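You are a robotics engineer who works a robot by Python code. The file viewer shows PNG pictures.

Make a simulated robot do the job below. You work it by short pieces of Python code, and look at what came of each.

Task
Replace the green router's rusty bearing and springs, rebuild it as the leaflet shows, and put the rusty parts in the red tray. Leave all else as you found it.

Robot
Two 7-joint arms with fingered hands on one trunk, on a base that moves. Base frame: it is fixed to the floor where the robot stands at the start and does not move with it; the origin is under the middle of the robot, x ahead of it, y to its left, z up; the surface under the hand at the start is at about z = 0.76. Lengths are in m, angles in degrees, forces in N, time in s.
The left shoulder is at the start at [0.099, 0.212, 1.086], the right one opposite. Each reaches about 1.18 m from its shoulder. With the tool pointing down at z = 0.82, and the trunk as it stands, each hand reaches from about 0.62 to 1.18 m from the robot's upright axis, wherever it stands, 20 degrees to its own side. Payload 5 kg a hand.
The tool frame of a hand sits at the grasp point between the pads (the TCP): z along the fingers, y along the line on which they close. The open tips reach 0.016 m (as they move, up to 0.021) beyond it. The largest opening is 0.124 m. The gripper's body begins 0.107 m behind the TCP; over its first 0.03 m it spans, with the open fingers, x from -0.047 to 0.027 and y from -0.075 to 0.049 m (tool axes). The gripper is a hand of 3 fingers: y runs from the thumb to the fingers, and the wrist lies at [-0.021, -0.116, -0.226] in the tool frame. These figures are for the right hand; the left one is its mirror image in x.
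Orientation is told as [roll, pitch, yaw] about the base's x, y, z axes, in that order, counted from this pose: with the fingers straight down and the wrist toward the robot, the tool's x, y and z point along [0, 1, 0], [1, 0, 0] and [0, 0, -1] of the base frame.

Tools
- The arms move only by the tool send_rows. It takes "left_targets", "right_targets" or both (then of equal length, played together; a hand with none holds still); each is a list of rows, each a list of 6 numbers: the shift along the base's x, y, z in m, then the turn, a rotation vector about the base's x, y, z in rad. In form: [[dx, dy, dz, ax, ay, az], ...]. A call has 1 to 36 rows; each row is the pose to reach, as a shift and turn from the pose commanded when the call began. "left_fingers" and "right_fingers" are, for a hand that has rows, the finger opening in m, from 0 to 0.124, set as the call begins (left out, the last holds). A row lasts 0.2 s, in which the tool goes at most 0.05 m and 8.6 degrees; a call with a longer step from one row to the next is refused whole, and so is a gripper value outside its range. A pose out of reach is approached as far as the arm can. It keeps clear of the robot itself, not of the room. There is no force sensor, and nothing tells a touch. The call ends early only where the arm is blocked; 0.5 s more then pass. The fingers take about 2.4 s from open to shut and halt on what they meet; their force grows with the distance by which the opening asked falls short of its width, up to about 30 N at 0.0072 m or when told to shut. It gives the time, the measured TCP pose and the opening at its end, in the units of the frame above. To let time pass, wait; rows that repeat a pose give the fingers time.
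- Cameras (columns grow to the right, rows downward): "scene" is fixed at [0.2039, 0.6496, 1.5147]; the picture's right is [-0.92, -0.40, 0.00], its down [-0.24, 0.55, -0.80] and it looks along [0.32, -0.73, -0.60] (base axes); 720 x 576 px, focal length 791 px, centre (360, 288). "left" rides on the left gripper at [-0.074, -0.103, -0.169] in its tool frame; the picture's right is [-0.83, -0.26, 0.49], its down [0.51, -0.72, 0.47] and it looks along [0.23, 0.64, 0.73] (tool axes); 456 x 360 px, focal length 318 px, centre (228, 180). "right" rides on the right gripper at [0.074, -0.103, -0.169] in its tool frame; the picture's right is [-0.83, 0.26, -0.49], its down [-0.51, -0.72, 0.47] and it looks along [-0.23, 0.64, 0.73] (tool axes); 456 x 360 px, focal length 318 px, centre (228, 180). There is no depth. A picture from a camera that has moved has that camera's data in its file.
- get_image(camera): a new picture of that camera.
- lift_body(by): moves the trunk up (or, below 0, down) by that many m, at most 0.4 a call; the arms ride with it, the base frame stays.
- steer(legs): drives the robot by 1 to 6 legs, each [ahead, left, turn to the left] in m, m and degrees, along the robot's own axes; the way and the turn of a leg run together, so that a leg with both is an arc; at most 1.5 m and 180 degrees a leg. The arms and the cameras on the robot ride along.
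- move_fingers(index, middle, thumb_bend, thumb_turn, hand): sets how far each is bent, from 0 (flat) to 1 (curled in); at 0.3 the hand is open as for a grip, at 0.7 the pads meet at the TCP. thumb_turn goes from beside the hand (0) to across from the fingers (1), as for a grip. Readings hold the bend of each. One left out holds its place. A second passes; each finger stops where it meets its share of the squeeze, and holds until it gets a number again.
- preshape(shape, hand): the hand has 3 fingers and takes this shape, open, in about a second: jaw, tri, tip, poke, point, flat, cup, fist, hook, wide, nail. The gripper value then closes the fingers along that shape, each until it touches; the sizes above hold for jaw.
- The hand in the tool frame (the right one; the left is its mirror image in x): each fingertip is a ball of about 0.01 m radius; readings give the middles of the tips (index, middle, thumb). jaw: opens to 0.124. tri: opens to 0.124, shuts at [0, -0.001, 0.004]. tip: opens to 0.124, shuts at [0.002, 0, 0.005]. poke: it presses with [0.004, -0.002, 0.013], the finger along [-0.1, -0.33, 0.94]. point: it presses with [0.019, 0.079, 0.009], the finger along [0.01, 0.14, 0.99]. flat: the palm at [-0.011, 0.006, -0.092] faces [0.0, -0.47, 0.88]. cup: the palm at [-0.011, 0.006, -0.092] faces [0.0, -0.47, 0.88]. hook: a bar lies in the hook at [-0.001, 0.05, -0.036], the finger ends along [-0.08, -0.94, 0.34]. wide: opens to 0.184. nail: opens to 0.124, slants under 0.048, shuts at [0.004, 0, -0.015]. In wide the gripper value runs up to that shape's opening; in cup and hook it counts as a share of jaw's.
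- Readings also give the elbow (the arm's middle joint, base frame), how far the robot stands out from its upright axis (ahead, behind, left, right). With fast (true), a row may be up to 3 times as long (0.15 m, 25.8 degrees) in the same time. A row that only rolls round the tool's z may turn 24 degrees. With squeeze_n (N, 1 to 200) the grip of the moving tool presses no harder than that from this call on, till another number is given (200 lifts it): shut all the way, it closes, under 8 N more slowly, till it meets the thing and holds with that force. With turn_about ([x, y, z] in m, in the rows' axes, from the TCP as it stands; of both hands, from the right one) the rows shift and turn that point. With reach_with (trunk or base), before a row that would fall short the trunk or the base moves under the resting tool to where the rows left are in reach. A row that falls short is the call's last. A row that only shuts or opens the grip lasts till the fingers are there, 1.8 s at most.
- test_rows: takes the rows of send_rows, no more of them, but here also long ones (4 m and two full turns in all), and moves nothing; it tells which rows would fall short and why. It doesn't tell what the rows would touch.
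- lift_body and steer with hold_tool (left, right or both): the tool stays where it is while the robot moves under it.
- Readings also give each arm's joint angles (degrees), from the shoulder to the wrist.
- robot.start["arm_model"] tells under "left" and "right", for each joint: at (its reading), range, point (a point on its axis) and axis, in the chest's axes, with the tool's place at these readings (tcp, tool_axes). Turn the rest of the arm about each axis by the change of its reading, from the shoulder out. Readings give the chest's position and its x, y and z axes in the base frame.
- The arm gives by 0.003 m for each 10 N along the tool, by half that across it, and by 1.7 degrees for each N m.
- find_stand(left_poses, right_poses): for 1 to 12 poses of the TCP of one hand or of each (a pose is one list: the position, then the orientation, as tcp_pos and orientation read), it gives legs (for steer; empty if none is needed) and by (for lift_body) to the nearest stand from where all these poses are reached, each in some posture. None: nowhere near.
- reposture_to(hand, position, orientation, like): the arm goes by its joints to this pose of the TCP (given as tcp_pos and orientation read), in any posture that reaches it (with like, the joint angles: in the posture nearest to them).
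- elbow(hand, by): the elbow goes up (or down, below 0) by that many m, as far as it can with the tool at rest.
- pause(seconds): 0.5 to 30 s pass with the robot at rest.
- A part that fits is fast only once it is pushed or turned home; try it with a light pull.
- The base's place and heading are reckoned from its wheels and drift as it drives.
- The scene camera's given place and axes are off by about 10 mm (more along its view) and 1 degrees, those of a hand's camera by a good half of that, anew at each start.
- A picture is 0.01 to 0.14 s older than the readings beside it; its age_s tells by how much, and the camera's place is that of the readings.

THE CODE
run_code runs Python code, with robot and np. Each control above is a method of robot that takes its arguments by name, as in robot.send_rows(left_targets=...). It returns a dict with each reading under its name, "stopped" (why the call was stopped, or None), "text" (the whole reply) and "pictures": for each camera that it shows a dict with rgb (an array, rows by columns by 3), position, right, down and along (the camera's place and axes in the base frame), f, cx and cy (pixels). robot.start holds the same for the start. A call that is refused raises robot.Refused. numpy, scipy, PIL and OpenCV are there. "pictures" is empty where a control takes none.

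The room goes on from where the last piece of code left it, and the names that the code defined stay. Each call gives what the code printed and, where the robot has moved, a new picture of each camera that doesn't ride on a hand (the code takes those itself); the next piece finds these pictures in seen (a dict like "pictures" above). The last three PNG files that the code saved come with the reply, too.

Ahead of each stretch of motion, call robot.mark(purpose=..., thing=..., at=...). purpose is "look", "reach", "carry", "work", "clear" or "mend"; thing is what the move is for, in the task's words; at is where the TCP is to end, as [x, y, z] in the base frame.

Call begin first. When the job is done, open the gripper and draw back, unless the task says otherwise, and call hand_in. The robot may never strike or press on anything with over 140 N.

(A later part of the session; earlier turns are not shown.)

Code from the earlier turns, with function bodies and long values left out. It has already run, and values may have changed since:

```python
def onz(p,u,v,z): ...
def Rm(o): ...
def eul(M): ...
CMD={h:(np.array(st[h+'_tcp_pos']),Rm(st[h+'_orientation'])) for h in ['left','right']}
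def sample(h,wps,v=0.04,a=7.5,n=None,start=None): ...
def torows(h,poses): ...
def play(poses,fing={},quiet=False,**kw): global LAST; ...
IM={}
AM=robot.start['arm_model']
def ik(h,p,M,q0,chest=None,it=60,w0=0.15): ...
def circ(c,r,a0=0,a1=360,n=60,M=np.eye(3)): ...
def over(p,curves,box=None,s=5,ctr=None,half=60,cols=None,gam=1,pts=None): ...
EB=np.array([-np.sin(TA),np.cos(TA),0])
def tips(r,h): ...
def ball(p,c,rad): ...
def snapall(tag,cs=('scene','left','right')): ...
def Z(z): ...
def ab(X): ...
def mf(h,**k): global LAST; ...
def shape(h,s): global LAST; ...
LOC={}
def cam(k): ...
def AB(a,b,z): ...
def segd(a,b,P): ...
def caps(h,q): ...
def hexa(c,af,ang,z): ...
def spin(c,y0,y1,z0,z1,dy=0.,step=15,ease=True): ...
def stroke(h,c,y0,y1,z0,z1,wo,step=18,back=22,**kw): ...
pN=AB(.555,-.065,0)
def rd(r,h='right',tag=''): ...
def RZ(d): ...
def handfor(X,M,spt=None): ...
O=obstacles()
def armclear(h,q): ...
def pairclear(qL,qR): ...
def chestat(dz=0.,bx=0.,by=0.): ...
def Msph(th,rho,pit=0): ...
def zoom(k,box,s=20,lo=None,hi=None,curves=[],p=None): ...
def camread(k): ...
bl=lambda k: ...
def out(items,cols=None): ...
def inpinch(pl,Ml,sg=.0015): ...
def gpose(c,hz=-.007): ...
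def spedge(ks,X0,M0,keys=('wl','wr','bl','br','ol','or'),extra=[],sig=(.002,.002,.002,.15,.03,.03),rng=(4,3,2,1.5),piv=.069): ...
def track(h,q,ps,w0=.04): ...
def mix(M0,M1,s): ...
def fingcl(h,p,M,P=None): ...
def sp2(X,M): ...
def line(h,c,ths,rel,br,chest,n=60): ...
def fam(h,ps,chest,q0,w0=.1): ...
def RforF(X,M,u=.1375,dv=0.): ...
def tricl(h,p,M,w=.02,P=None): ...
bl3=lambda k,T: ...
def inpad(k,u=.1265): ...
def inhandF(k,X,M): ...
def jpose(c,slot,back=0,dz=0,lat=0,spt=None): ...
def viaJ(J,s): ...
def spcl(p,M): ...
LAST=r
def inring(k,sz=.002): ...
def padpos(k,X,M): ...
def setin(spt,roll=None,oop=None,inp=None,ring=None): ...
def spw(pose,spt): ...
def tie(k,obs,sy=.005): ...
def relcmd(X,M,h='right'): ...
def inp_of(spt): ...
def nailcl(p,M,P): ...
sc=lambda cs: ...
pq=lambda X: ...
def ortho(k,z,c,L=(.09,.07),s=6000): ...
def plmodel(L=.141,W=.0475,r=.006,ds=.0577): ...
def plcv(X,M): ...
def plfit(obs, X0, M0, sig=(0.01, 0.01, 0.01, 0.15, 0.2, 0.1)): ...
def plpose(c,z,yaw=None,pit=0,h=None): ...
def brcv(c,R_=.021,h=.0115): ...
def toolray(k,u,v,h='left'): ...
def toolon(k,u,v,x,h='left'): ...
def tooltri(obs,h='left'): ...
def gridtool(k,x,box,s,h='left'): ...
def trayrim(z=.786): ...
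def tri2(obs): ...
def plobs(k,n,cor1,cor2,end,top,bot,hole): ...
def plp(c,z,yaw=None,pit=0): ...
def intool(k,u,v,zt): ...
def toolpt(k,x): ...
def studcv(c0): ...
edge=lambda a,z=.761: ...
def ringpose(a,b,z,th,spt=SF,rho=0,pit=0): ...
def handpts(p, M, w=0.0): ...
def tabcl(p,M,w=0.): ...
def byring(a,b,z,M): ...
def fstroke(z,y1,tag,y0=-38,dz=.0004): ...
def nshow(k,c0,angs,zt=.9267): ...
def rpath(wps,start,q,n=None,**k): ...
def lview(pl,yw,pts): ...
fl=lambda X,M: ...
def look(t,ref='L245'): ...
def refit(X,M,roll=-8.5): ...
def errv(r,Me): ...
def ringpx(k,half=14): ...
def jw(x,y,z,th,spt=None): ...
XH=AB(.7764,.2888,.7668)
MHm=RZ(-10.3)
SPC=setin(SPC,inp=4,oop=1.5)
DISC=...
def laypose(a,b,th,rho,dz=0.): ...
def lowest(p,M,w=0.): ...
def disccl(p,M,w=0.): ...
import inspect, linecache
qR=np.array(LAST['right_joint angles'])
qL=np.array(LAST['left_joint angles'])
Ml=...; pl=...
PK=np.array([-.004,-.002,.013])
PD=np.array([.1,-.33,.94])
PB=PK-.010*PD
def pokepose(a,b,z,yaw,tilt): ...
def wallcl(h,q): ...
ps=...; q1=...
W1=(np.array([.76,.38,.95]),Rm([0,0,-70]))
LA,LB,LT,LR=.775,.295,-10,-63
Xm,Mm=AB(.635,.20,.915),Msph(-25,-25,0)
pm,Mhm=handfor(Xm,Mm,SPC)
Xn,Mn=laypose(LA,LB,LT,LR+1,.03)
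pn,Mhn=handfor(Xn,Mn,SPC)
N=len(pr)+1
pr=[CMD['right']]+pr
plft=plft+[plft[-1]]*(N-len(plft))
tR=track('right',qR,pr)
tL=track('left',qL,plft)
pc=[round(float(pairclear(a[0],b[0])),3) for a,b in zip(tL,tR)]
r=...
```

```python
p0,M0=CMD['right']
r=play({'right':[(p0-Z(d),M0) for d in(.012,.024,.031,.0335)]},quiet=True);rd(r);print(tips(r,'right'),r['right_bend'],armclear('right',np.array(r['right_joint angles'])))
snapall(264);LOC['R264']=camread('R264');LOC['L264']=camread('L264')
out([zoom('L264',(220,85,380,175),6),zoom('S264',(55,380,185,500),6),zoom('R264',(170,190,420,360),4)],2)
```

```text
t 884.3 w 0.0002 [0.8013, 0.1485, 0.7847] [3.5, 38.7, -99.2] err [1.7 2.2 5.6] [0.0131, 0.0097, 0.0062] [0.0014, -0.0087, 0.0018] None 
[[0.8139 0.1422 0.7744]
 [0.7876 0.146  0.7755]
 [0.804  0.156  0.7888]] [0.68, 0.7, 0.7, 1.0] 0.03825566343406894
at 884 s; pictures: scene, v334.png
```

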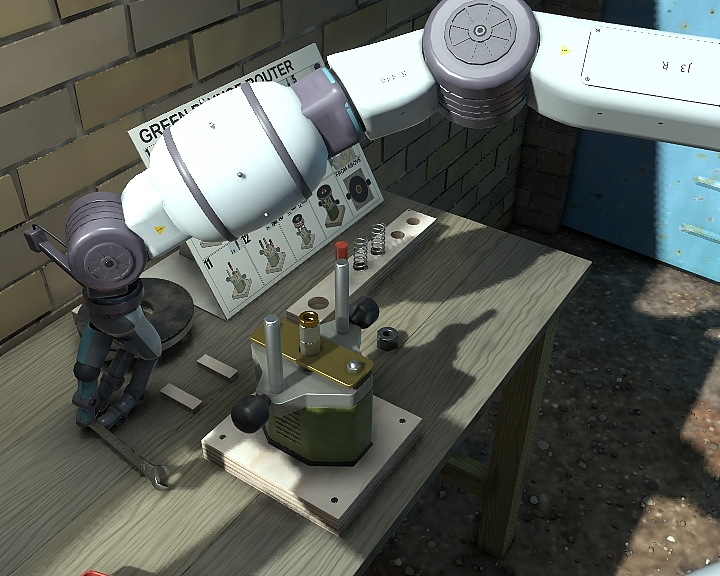

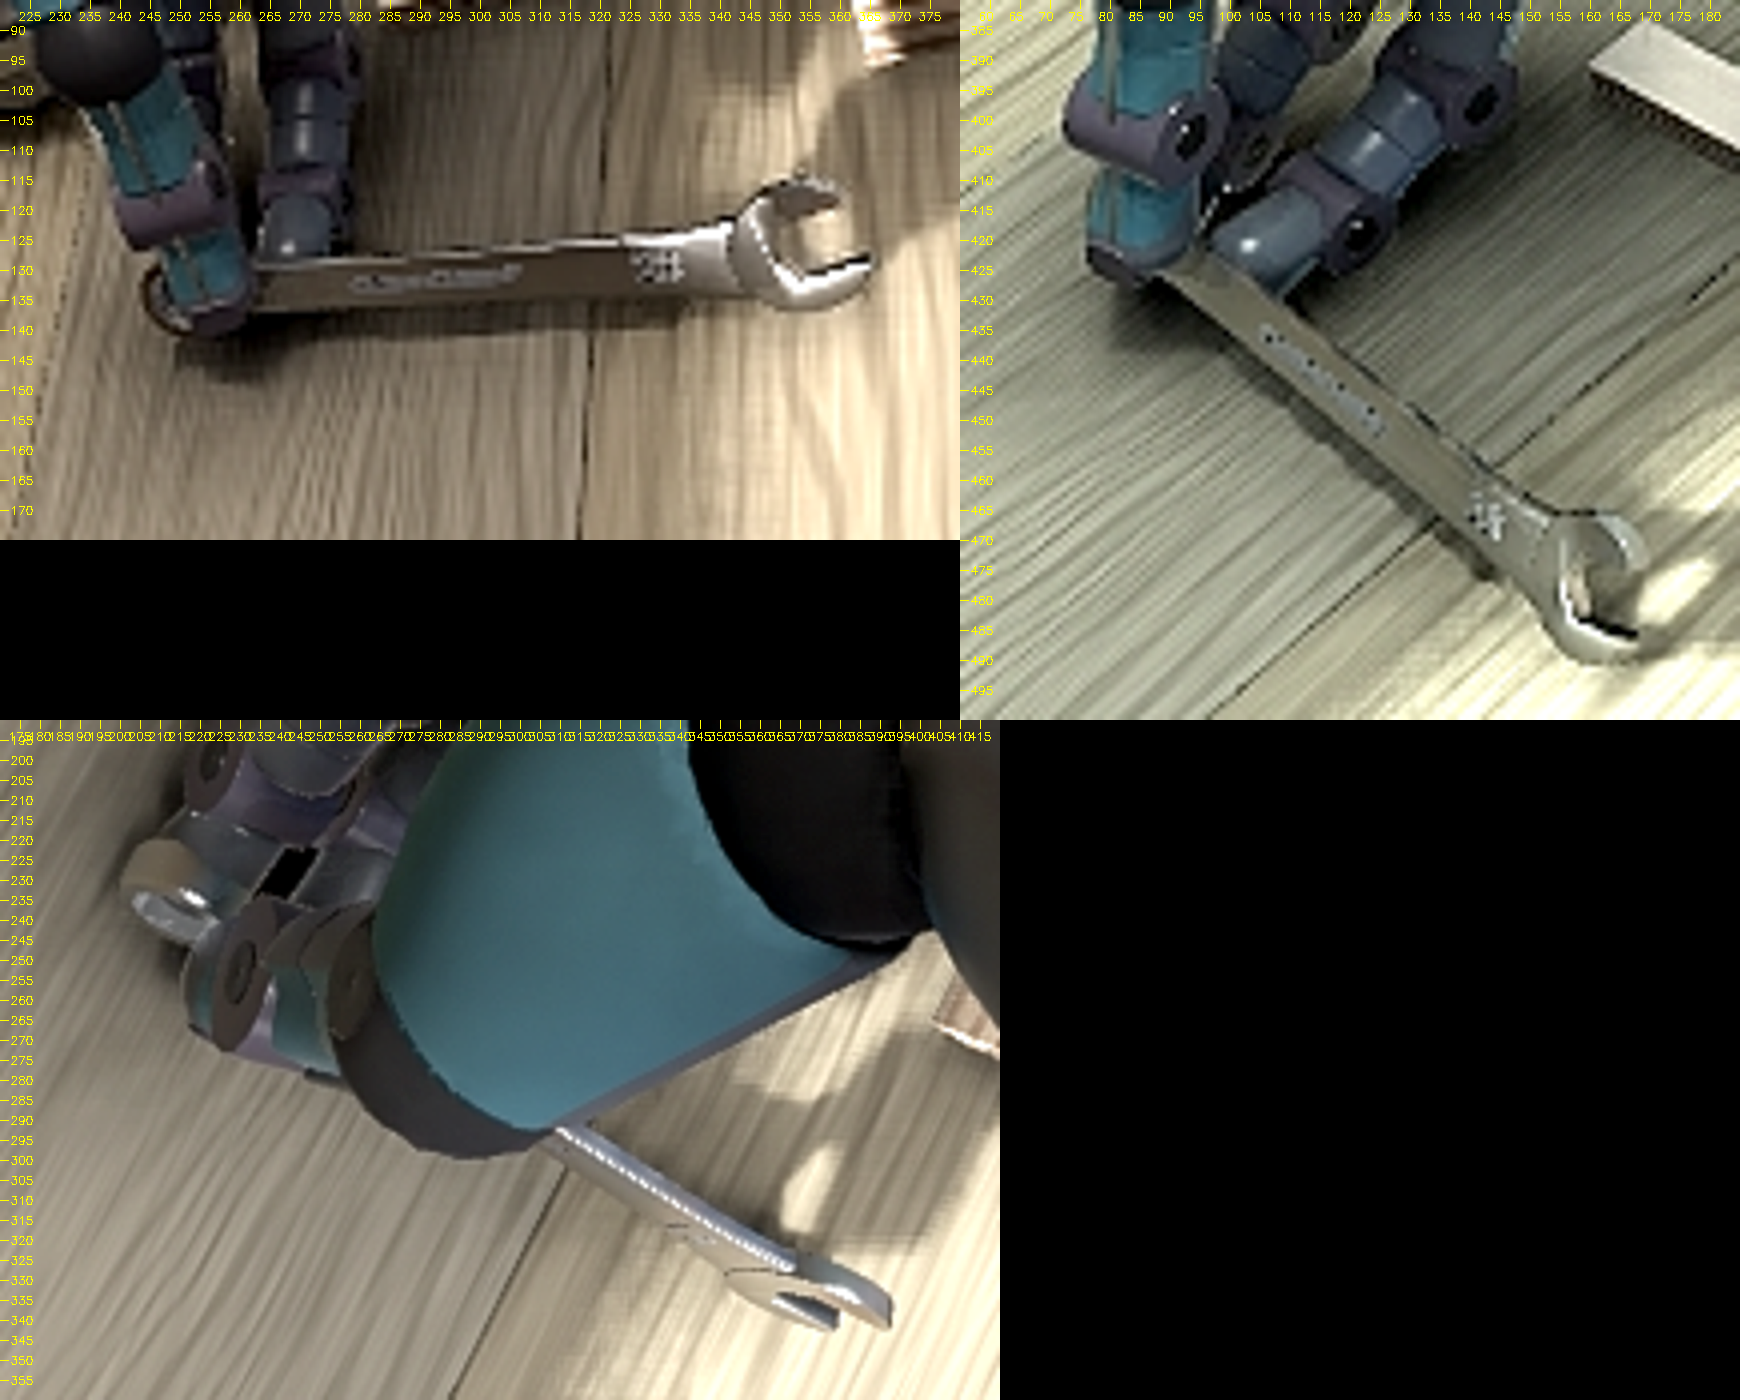

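```python
robot.mark(purpose='clear',thing='spanner',at=[float(v) for v in CMD['right'][0]+[-.01,-.03,.06]])
r=mf('right',index=.64,middle=.695,thumb_bend=.57);print(tips(r,'right'))
snapall(265);LOC['R265']=camread('R265');LOC['L265']=camread('L265')
out([zoom('L265',(220,85,380,175),6),zoom('S265',(55,380,185,500),6),zoom('R265',(170,190,420,360),4)],2)
```

```text
right t 885.5 w 0.0303 [0.67, 0.7, 0.59, 1.0] tips [[0.0139, 0.0112, 0.0062], [-0.0141, 0.0084, 0.0046], [-0.0025, -0.0302, 0.0018]] err [1.7 1.8 5.3] [3.4, 38.6, -99.3] None
[[0.8145 0.1405 0.7732]
 [0.7872 0.1472 0.7749]
 [0.803  0.173  0.8017]]
at 886 s; pictures: scene, v335.png
```

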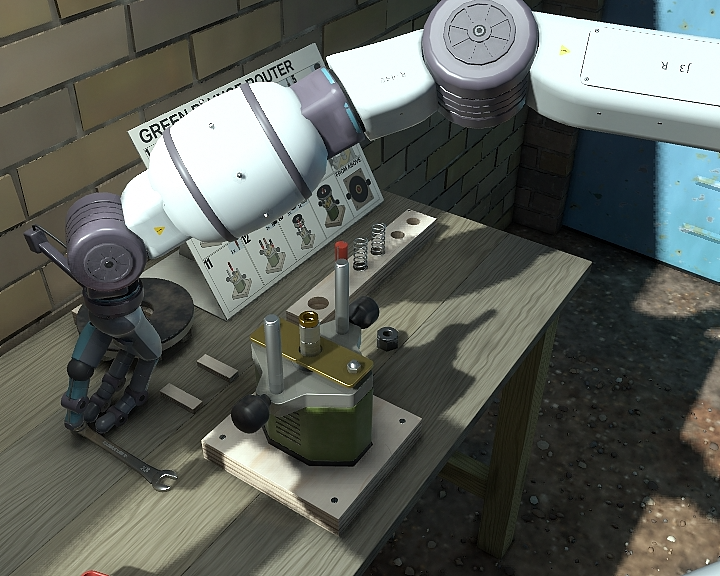

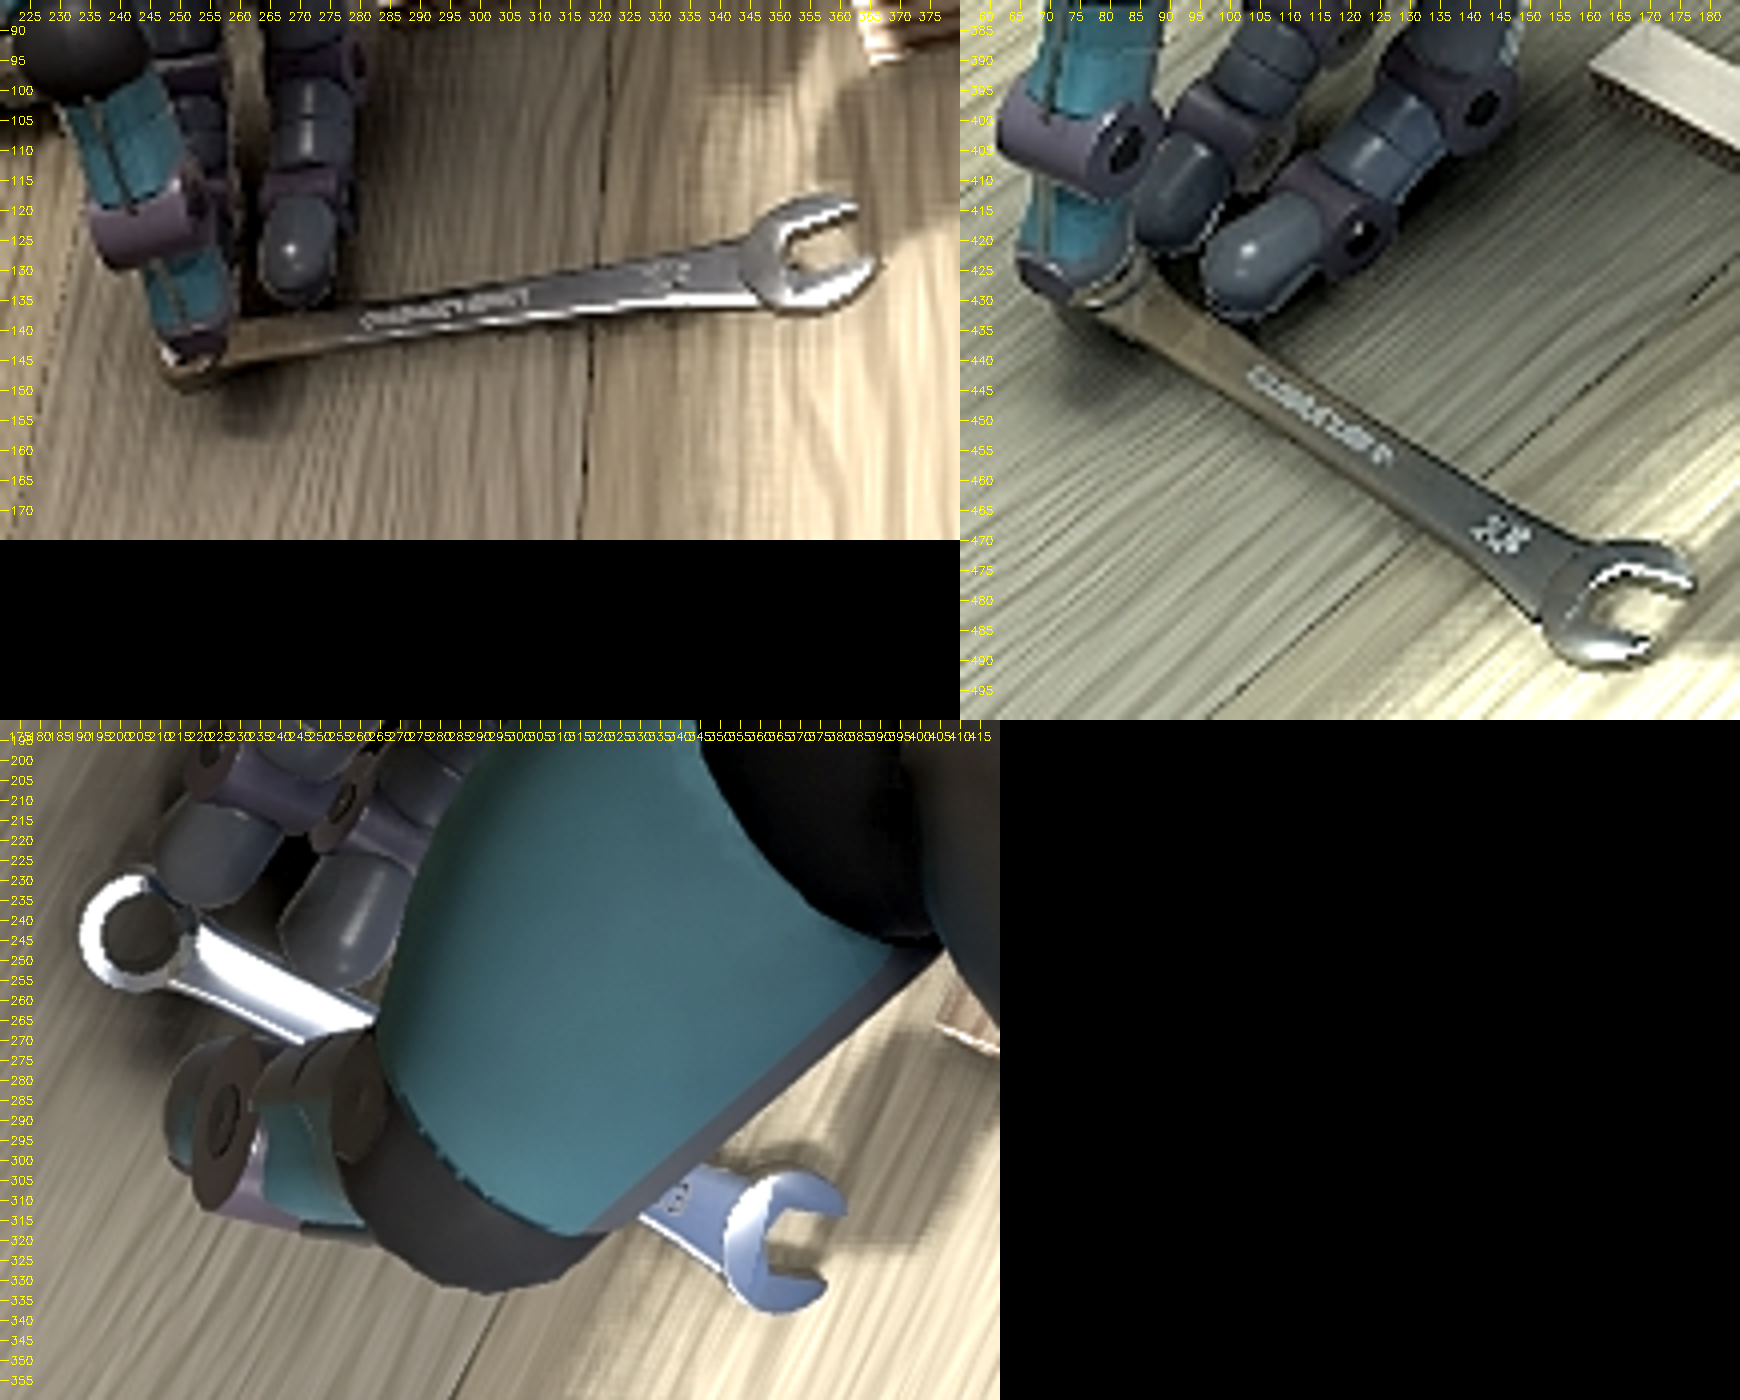

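```python
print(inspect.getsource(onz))
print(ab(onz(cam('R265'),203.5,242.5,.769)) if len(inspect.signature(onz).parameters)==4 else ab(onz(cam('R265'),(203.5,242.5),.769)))
import re
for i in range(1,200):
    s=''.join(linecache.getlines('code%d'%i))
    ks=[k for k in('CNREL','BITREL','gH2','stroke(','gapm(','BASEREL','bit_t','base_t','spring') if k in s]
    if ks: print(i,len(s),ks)
```

```text
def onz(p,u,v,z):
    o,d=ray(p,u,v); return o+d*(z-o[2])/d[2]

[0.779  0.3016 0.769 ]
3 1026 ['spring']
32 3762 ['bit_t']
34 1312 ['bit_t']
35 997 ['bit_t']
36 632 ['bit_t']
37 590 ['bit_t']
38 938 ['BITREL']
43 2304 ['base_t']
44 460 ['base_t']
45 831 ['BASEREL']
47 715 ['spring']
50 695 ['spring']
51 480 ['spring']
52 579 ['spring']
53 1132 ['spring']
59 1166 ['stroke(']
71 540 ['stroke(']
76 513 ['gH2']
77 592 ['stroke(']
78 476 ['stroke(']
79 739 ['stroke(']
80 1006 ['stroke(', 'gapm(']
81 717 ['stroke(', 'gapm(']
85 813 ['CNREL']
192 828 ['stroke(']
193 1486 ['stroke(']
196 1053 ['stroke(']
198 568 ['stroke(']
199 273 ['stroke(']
at 886 s; pictures: none, as the robot has not moved
```

```python
print(np.array(AM['right']['range']).tolist())
for k in ['R12','R13','R14','R15','R16','R20','R22','R24','R25','R48','R56','R60','R71','R73','R74','L56','L28','L32']:
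    if k in IM and 'last' in IM[k]:
        h='right' if k[0]=='R' else 'left';l=IM[k]['last'];print(k,l['clock'],l[h+'_joint angles'],l[h+'_tcp_pos'],l[h+'_orientation'],l[h+'_gripper_width'],l['chest position'])
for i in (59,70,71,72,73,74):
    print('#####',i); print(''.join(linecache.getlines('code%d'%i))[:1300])
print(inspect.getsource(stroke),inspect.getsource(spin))
```

```text
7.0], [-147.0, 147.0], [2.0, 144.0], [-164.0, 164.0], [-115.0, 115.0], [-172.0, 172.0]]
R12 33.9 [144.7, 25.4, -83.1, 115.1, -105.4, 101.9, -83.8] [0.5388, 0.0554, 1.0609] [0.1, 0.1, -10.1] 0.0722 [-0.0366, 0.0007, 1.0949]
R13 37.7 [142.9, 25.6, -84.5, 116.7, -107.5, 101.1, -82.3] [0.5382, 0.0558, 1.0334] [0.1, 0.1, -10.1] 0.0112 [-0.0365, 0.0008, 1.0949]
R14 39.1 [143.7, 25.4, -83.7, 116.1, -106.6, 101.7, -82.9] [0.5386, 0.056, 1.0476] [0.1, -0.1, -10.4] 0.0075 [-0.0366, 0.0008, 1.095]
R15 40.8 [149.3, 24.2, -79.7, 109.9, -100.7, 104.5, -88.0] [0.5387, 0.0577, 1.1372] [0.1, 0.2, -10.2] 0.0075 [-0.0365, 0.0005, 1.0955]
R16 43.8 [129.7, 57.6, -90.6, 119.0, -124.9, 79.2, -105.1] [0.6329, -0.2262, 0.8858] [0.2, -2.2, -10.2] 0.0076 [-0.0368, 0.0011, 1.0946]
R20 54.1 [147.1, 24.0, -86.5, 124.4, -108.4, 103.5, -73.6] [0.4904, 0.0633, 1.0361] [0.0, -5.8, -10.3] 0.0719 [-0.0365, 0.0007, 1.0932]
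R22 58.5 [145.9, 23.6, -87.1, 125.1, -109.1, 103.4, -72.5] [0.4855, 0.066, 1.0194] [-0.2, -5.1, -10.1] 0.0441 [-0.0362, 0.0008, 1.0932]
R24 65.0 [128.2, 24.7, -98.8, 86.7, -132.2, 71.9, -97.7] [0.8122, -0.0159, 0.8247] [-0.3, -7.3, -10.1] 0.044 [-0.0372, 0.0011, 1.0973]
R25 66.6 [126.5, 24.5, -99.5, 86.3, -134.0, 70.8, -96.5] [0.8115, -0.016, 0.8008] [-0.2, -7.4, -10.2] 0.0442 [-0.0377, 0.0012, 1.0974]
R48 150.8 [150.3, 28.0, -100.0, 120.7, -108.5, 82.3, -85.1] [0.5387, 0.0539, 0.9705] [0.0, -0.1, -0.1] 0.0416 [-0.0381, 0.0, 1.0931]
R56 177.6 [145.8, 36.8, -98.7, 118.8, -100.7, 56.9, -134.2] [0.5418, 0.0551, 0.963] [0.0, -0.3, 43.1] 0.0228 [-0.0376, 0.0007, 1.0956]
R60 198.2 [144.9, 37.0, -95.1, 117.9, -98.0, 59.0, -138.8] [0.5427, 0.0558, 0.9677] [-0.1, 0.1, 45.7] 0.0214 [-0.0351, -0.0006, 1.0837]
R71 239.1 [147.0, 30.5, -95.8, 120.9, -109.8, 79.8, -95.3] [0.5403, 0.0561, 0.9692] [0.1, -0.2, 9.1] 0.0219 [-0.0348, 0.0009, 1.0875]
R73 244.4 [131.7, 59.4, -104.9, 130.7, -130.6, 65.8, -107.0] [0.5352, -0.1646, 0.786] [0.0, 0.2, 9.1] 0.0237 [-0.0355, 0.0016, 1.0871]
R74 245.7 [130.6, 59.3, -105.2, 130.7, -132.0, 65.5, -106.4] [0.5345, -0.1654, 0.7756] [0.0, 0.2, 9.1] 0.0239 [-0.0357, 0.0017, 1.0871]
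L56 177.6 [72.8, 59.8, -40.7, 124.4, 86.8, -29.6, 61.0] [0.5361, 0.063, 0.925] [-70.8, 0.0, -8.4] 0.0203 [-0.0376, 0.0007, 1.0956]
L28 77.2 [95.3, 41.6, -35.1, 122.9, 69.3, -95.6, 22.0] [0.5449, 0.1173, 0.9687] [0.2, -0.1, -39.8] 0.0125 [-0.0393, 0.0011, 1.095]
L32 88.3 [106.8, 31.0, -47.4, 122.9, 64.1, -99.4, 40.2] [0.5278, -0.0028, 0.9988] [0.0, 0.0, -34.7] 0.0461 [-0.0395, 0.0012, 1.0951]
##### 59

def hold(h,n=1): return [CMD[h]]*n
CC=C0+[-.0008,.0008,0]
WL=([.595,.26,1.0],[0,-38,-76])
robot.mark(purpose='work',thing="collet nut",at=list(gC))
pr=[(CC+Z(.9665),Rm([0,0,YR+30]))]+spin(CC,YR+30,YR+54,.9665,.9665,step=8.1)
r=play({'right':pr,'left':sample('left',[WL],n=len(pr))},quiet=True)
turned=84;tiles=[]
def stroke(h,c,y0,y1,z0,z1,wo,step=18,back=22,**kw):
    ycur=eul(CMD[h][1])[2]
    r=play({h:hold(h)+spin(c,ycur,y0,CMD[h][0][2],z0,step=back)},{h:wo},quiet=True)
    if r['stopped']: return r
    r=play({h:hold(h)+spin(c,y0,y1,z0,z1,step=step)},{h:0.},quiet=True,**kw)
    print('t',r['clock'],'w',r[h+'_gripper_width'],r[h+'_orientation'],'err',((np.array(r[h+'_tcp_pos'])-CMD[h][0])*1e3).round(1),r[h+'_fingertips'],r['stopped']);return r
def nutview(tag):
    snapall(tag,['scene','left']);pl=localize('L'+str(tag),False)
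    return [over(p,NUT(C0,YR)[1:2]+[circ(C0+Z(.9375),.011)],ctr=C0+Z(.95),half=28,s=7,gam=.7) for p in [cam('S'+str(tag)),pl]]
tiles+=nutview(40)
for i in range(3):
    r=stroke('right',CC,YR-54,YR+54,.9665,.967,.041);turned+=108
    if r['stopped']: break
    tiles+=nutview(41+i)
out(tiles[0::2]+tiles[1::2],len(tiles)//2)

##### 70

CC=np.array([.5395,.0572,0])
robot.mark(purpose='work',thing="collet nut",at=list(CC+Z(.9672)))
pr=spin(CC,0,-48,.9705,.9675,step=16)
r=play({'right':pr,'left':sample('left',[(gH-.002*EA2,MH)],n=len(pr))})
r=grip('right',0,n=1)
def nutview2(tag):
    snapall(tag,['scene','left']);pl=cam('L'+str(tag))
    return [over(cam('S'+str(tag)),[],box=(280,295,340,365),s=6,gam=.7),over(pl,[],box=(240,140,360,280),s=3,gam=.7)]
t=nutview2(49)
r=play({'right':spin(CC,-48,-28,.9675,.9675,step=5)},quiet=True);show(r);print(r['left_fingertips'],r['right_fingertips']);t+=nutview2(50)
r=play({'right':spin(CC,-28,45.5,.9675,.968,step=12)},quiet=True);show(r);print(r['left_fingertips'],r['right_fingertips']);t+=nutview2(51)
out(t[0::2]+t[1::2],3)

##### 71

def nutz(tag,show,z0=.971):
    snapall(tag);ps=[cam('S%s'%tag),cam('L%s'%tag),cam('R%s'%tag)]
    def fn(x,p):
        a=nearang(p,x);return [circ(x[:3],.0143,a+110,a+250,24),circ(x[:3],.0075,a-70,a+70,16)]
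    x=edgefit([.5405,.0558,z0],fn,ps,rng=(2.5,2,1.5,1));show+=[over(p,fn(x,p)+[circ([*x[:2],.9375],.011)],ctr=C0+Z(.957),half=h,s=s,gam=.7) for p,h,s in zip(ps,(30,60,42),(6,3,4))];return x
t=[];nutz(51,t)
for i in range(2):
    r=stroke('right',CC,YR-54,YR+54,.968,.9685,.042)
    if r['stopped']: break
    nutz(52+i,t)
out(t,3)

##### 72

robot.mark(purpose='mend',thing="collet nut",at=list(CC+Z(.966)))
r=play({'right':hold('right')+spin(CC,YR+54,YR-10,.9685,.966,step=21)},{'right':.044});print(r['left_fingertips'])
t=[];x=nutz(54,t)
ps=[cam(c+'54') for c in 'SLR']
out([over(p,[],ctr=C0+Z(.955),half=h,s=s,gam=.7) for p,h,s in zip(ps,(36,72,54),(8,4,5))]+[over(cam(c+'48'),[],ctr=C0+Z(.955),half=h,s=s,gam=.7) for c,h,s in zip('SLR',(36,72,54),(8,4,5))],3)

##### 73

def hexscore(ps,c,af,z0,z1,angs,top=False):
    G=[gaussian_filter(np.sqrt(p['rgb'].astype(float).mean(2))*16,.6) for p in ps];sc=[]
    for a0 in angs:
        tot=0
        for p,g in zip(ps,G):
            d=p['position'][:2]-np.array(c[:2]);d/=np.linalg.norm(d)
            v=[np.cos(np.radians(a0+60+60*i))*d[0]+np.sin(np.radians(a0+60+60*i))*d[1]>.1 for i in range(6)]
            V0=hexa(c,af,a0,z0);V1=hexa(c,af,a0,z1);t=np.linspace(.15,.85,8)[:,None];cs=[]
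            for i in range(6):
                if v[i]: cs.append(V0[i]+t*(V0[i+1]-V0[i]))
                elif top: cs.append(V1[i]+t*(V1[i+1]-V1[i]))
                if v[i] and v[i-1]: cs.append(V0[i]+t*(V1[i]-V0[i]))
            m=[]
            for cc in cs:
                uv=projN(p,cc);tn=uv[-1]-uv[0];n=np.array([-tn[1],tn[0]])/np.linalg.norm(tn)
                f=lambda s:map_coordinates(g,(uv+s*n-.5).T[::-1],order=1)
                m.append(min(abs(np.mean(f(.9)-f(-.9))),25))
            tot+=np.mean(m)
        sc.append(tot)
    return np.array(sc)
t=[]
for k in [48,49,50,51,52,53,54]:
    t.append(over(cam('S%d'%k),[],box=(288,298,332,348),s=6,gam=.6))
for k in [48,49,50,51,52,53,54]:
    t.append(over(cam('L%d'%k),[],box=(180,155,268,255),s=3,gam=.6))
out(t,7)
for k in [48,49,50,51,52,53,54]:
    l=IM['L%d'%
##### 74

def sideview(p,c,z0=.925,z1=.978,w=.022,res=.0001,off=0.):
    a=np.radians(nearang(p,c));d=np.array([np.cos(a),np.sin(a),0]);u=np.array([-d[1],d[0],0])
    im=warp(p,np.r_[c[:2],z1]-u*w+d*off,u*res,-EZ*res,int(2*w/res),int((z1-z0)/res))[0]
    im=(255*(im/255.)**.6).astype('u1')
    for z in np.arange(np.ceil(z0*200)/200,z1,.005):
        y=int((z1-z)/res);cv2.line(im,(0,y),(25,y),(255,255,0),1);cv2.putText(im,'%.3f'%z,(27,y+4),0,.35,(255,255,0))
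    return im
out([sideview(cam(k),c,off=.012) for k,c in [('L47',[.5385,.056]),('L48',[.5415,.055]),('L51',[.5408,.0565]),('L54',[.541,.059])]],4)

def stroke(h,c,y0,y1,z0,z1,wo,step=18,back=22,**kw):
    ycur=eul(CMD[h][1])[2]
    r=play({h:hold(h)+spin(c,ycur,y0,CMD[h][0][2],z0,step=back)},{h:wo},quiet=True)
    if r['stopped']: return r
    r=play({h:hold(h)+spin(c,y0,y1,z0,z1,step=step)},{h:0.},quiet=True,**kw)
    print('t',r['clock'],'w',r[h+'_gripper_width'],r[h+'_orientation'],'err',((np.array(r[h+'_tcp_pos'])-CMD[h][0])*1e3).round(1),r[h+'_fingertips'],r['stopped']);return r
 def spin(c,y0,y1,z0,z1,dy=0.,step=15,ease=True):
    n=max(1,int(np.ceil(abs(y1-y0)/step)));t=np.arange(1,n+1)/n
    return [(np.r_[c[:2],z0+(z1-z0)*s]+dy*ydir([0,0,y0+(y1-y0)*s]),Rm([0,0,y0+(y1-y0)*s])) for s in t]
at 886 s; pictures: none, as the robot has not moved
```

```python
r=shape('left','poke');PB=np.array(r['left_fingertips'][0]);print(r['left_fingertips'])
qR=np.array(LAST['right_joint angles']);qL=np.array(LAST['left_joint angles'])
p0,M0=CMD['right'];oN=[0,0,9]
wr=[(p0+Z(.035)-.004*EB,M0,.018),([.775,.115,.91],Rm([2,25,-80])),([.72,.0,.985],Rm([0,8,-42])),([.62,-.12,.97],Rm([0,0,-8])),(pN+[.012,0,.87],Rm([0,0,6])),(pN+Z(.815),Rm(oN),.025)]
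pr=sample('right',wr,v=.04,a=7.8)
PY,PT_=-25,18
hov=pokepose(.779,.3016,.80,PY,PT_)
pl_=sample('left',[(hov[0]+[-.01,.06,.075],Rm([0,-12,-40])),hov+(.022,)],n=len(pr)-8)
pl_=[CMD['left']]*8+pl_
tR=track('right',qR,pr);tL=track('left',qL,pl_)
f3=lambda L:[round(float(x),3) for x in L]
pc=f3(pairclear(a[0],b[0]) for a,b in zip(tL,tR));print(len(pr),pc)
print(f3(armclear('right',q) for q,e in tR),f3(armclear('left',q) for q,e in tL))
print(f3(min(segd(a,b,P).min()-r_ for a,b,r_ in handpts(p,M,.044) for P in list(O.values())+[DISC]) for p,M in pr))
print(tR[-1][0].round(),tL[-1][0].round(),max(e for q,e in tR),max(e for q,e in tL))
print(robot.test_rows(left_targets=torows('left',pl_),right_targets=torows('right',pr))['text'][:300])
```

```text
left poke 0.0 [[-0.0029, 0.0065, 0.0048], [0.0135, -0.0035, -0.0498], [-0.014, -0.0007, -0.0457]]
[[-0.0029, 0.0065, 0.0048], [0.0135, -0.0035, -0.0498], [-0.014, -0.0007, -0.0457]]
22 [0.163, 0.165, 0.166, 0.167, 0.171, 0.172, 0.176, 0.183, 0.186, 0.19, 0.2, 0.222, 0.23, 0.238, 0.253, 0.28, 0.29, 0.303, 0.309, 0.297, 0.284, 0.278]
[0.046, 0.063, 0.078, 0.097, 0.117, 0.132, 0.136, 0.142, 0.149, 0.154, 0.159, 0.16, 0.144, 0.136, 0.122, 0.112, 0.096, 0.097, 0.086, 0.076, 0.068, 0.065] [0.239, 0.239, 0.239, 0.239, 0.239, 0.239, 0.239, 0.239, 0.233, 0.222, 0.212, 0.201, 0.19, 0.161, 0.135, 0.118, 0.101, 0.087, 0.073, 0.06, 0.051, 0.049]
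[0.021, 0.022, 0.029, 0.055, 0.087, 0.107, 0.116, 0.122, 0.11, 0.103, 0.103, 0.09, 0.082, 0.079, 0.083, 0.081, 0.069, 0.072, 0.063, 0.055, 0.054, 0.057]
[ 118.   58. -103.  127. -138.   64. -106.] [ 93.  43. -69.  86.  50. -37.  24.] 5.712273460084062e-16 8.968100940422724e-16
every row is in reach
left fingertips at the last pose, as now bent (base frame): [[0.819, 0.157, 0.803], [0.801, 0.184, 0.852], [0.794, 0.157, 0.85]]
right fingertips at the last pose, as now bent (base frame): [[0.547, -0.146, 0.813], [0.547, -0.174, 0.815], [0.505, -0.17, 0.817]]
at 887 s; pictures: scene
```

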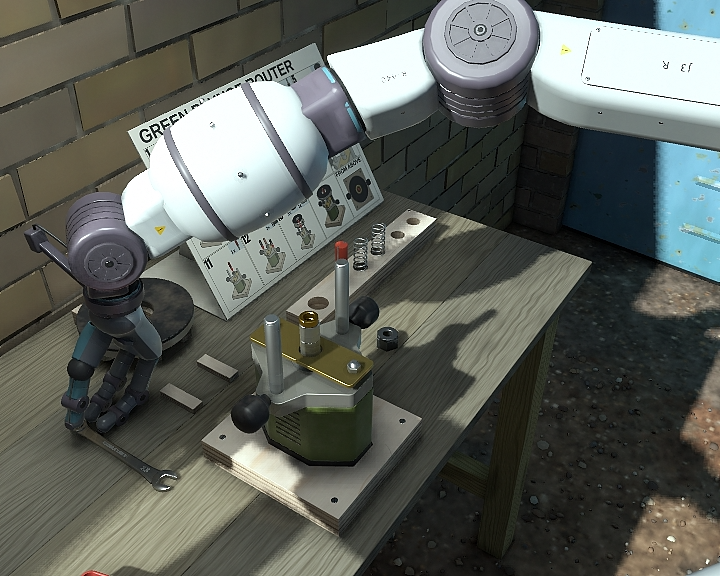

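```python
hov=pokepose(.779,.3016,.797,PY,PT_)
pl_=[CMD['left']]*8+sample('left',[(hov[0]+[-.01,.06,.075],Rm([0,-12,-40])),hov+(.022,)],n=len(pr)-8)
r=play({'right':pr[:2]},quiet=True)
robot.mark(purpose='reach',thing="spanner's ring (left), collet nut (right)",at=[float(v) for v in hov[0]])
r=play({'right':pr[2:],'left':pl_[2:]},{'right':.044},quiet=True);rd(r);rd(r,'left');print(r['right_joint angles'],r['left_joint angles'],r['chest position'])
snapall(266);LOC['L266']=camread('L266');LOC['R266']=camread('R266')
T=tips(r,'left')[0];print(ab(T));RING=AB(.779,.3016,.769)
out([over(cam('L266'),[circ(RING,.0105),circ(RING,.007),ball(cam('L266'),T,.0095)],ctr=RING+Z(.01),half=70,s=5,gam=.8),over(cam('S266'),sc([circ(RING,.0105),ball(cam('S266'),T,.0095)]),ctr=RING+Z(.01),half=50,s=7,gam=.8),over(cam('R266'),[hexa(pN,.03,9,.761),hexa(pN,.03,9,.7785)],ctr=pN+Z(.775),half=70,s=5,gam=.8)],2)
```

```text
t 893.9 w 0.0421 [0.5346, -0.1635, 0.8207] [0.0, 0.0, 8.9] err [ 0.2 -0.3  5.7] [0.0126, 0.0321, 0.0054] [-0.0002, -0.0329, 0.0036] None 
 t 893.9 w 0.0 [0.8114, 0.161, 0.8032] [-0.1, -18.0, -24.9] err [-3.3 -2.3  3.6] [-0.005, 0.0006, 0.0046] [-0.0082, -0.0044, -0.0508] None 
[135.0, 53.5, -123.6, 126.8, -138.0, 56.0, -96.4] [93.1, 42.9, -69.5, 86.2, 48.8, -36.3, 25.5] [-0.0542, 0.0013, 1.1823]
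[0.7702 0.2981 0.799 ]
at 894 s; pictures: scene, v336.png
```

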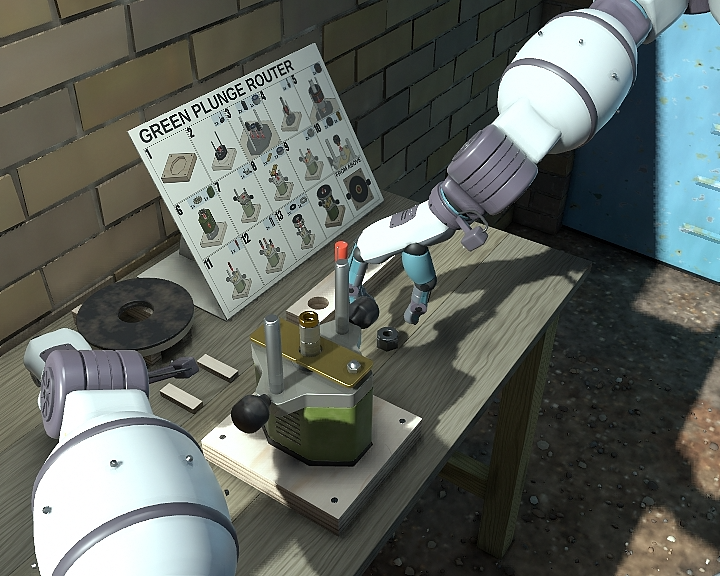

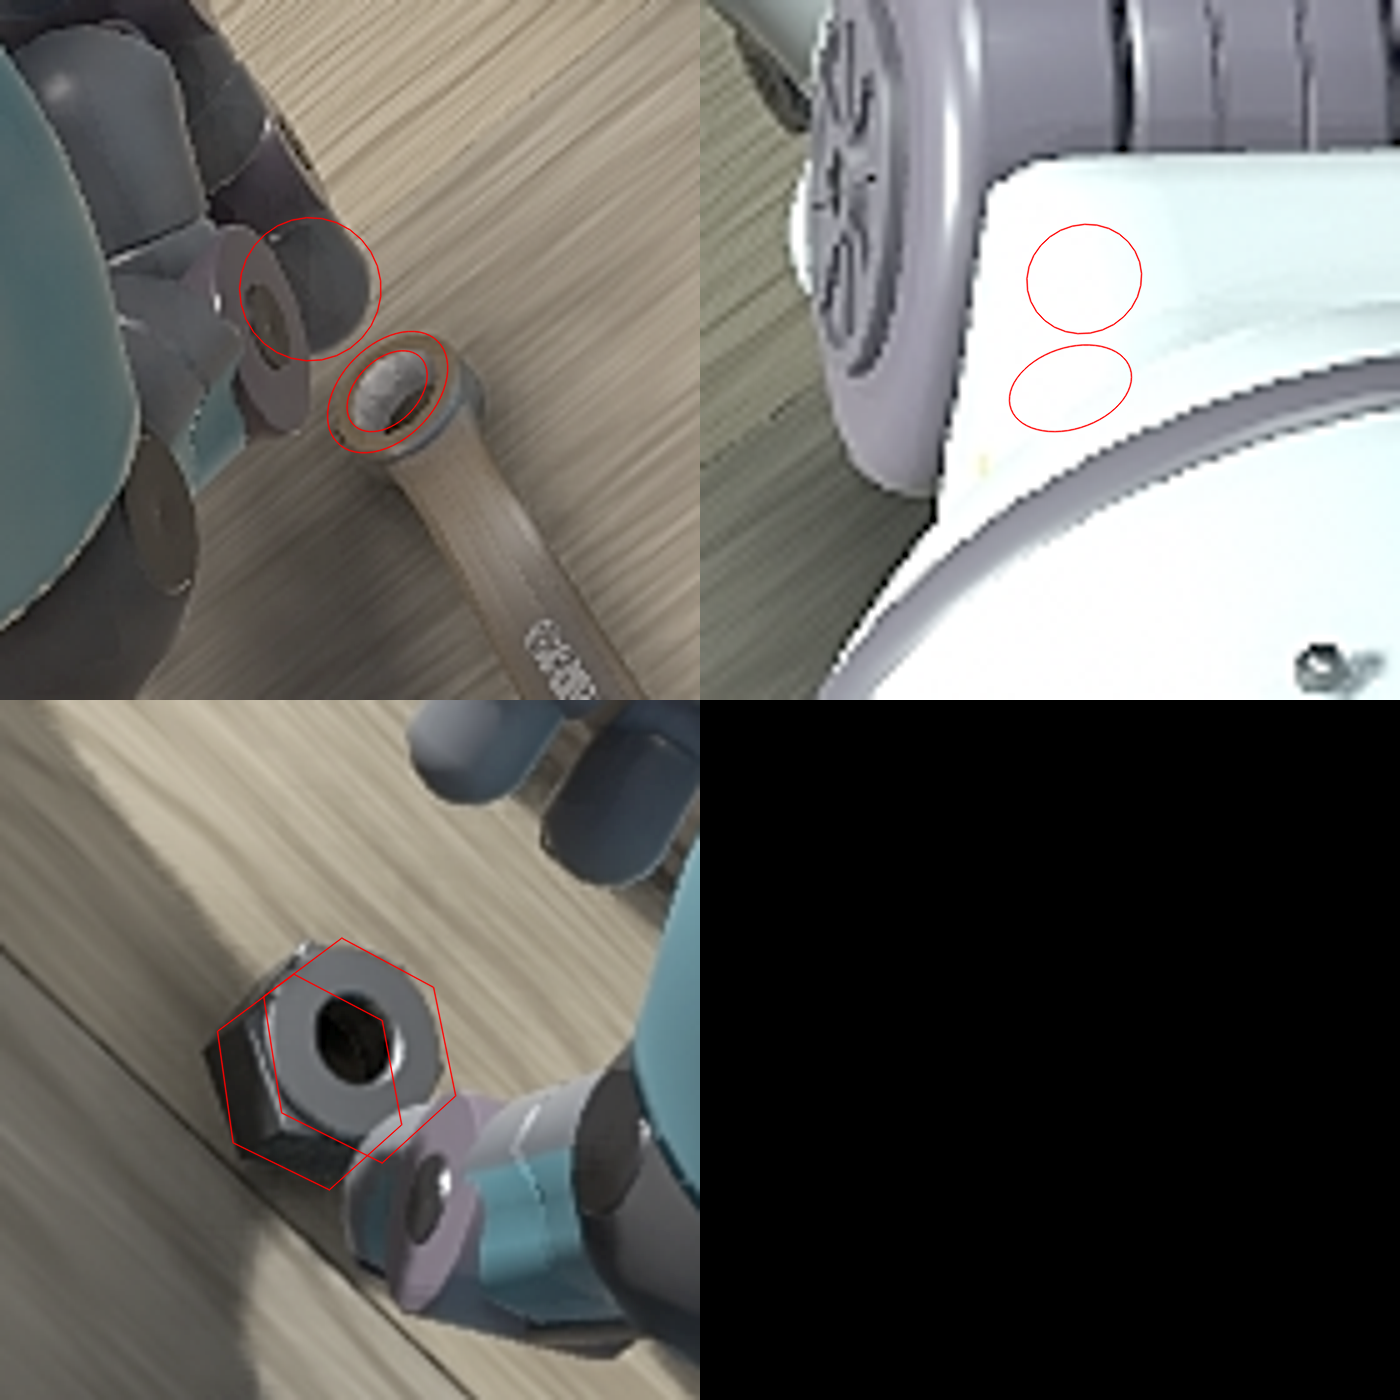

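```python
PB=np.array(LAST['left_fingertips'][0]);p0,M0=CMD['left'];d=AB(.7788,.3008,.7748)-T
r=play({'left':[(p0+d*[.7,.7,.35],M0),(p0+d*[1,1,.7],M0),(p0+d*[1,1,.9],M0),(p0+d,M0)]},quiet=True);rd(r,'left');T=tips(r,'left')[0];print(ab(T))
snapall(267,['left']);LOC['L267']=camread('L267')
out([over(cam('L267'),[circ(RING,.0105),ball(cam('L267'),T,.0095)],ctr=RING+Z(.005),half=50,s=7,gam=.8),over(cam('L267'),[],box=(0,0,456,360),s=2,gam=.8)],2)
```

```text
t 895.0 w 0.0 [0.8206, 0.1636, 0.7817] [-0.1, -18.1, -24.9] err [-3.  -0.8  6.4] [-0.005, 0.0006, 0.0046] [-0.0082, -0.0044, -0.0508] None 
[0.7788 0.3023 0.7775]
at 895 s; pictures: scene, v337.png
```

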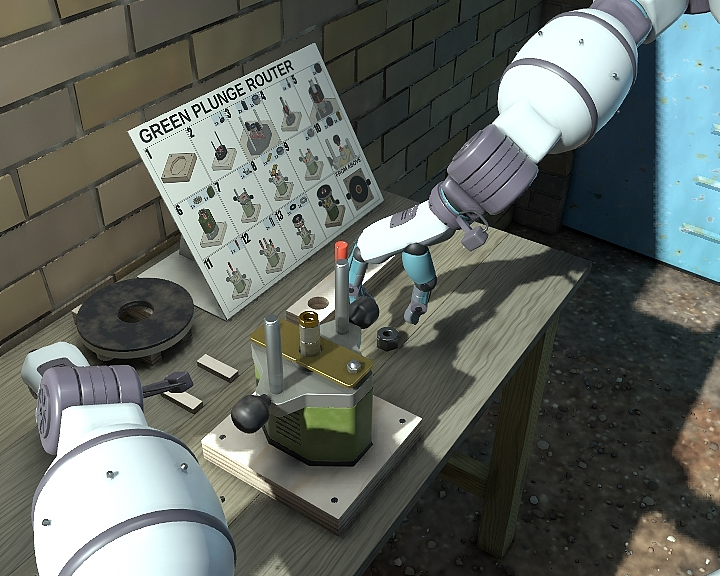

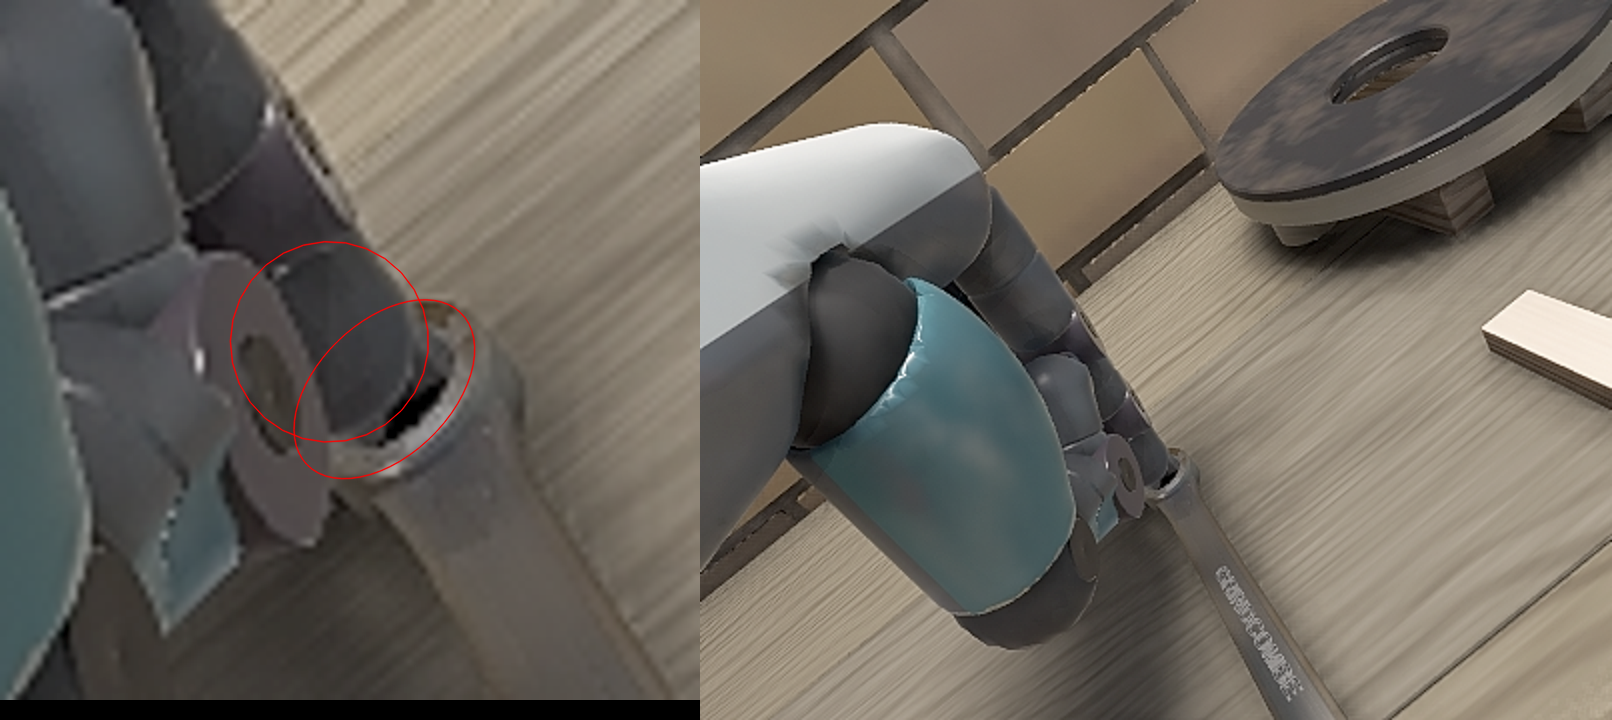

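```python
p0,M0=CMD['left'];p1=p0-Z(.0038)-.001*EB;p2=p1+AB(.922,.289,0)-AB(.7788,.3013,0)
ps=[(p0-Z(.002)-.001*EB,M0),(p1,M0)]+sample('left',[(p1+(p2-p1)*.08,M0,.008),(p2,M0,.02)],start=(p1,M0))
qL=np.array(LAST['left_joint angles']);tL=track('left',qL,ps);print(f3(armclear('left',q) for q,e in tL),round(wallcl('left',tL[-1][0]),3),tL[-1])
robot.mark(purpose='carry',thing='spanner (draw it to its place)',at=[float(v) for v in p2])
r=play({'left':ps},quiet=True);rd(r,'left');T=tips(r,'left')[0];print(ab(T))
snapall(268,['left','scene']);LOC['L268']=camread('L268')
out([over(cam('L268'),sp2(XH,MHm),box=(0,0,456,360),s=2,gam=.8),over(cam('S268'),sc(sp2(XH,MHm)),box=(0,250,300,500),s=3,gam=.8)],2)
```

```text
[0.055, 0.055, 0.059, 0.062, 0.062, 0.062, 0.062, 0.062, 0.062, 0.062, 0.059, 0.057] 0.032 (array([ 99.8203,  21.4064, -70.4619,  45.9074,  72.4408, -28.7321,  -5.6588]), np.float64(3.3766115072321297e-16))
 t 897.8 w 0.0 [0.9614, 0.1253, 0.7758] [-0.2, -18.0, -25.1] err [-0.7 -0.4  4.3] [-0.004, 0.0006, 0.0036] [-0.0082, -0.0044, -0.0508] None 
[0.9241 0.2909 0.7726]
at 898 s; pictures: scene, v338.png
```

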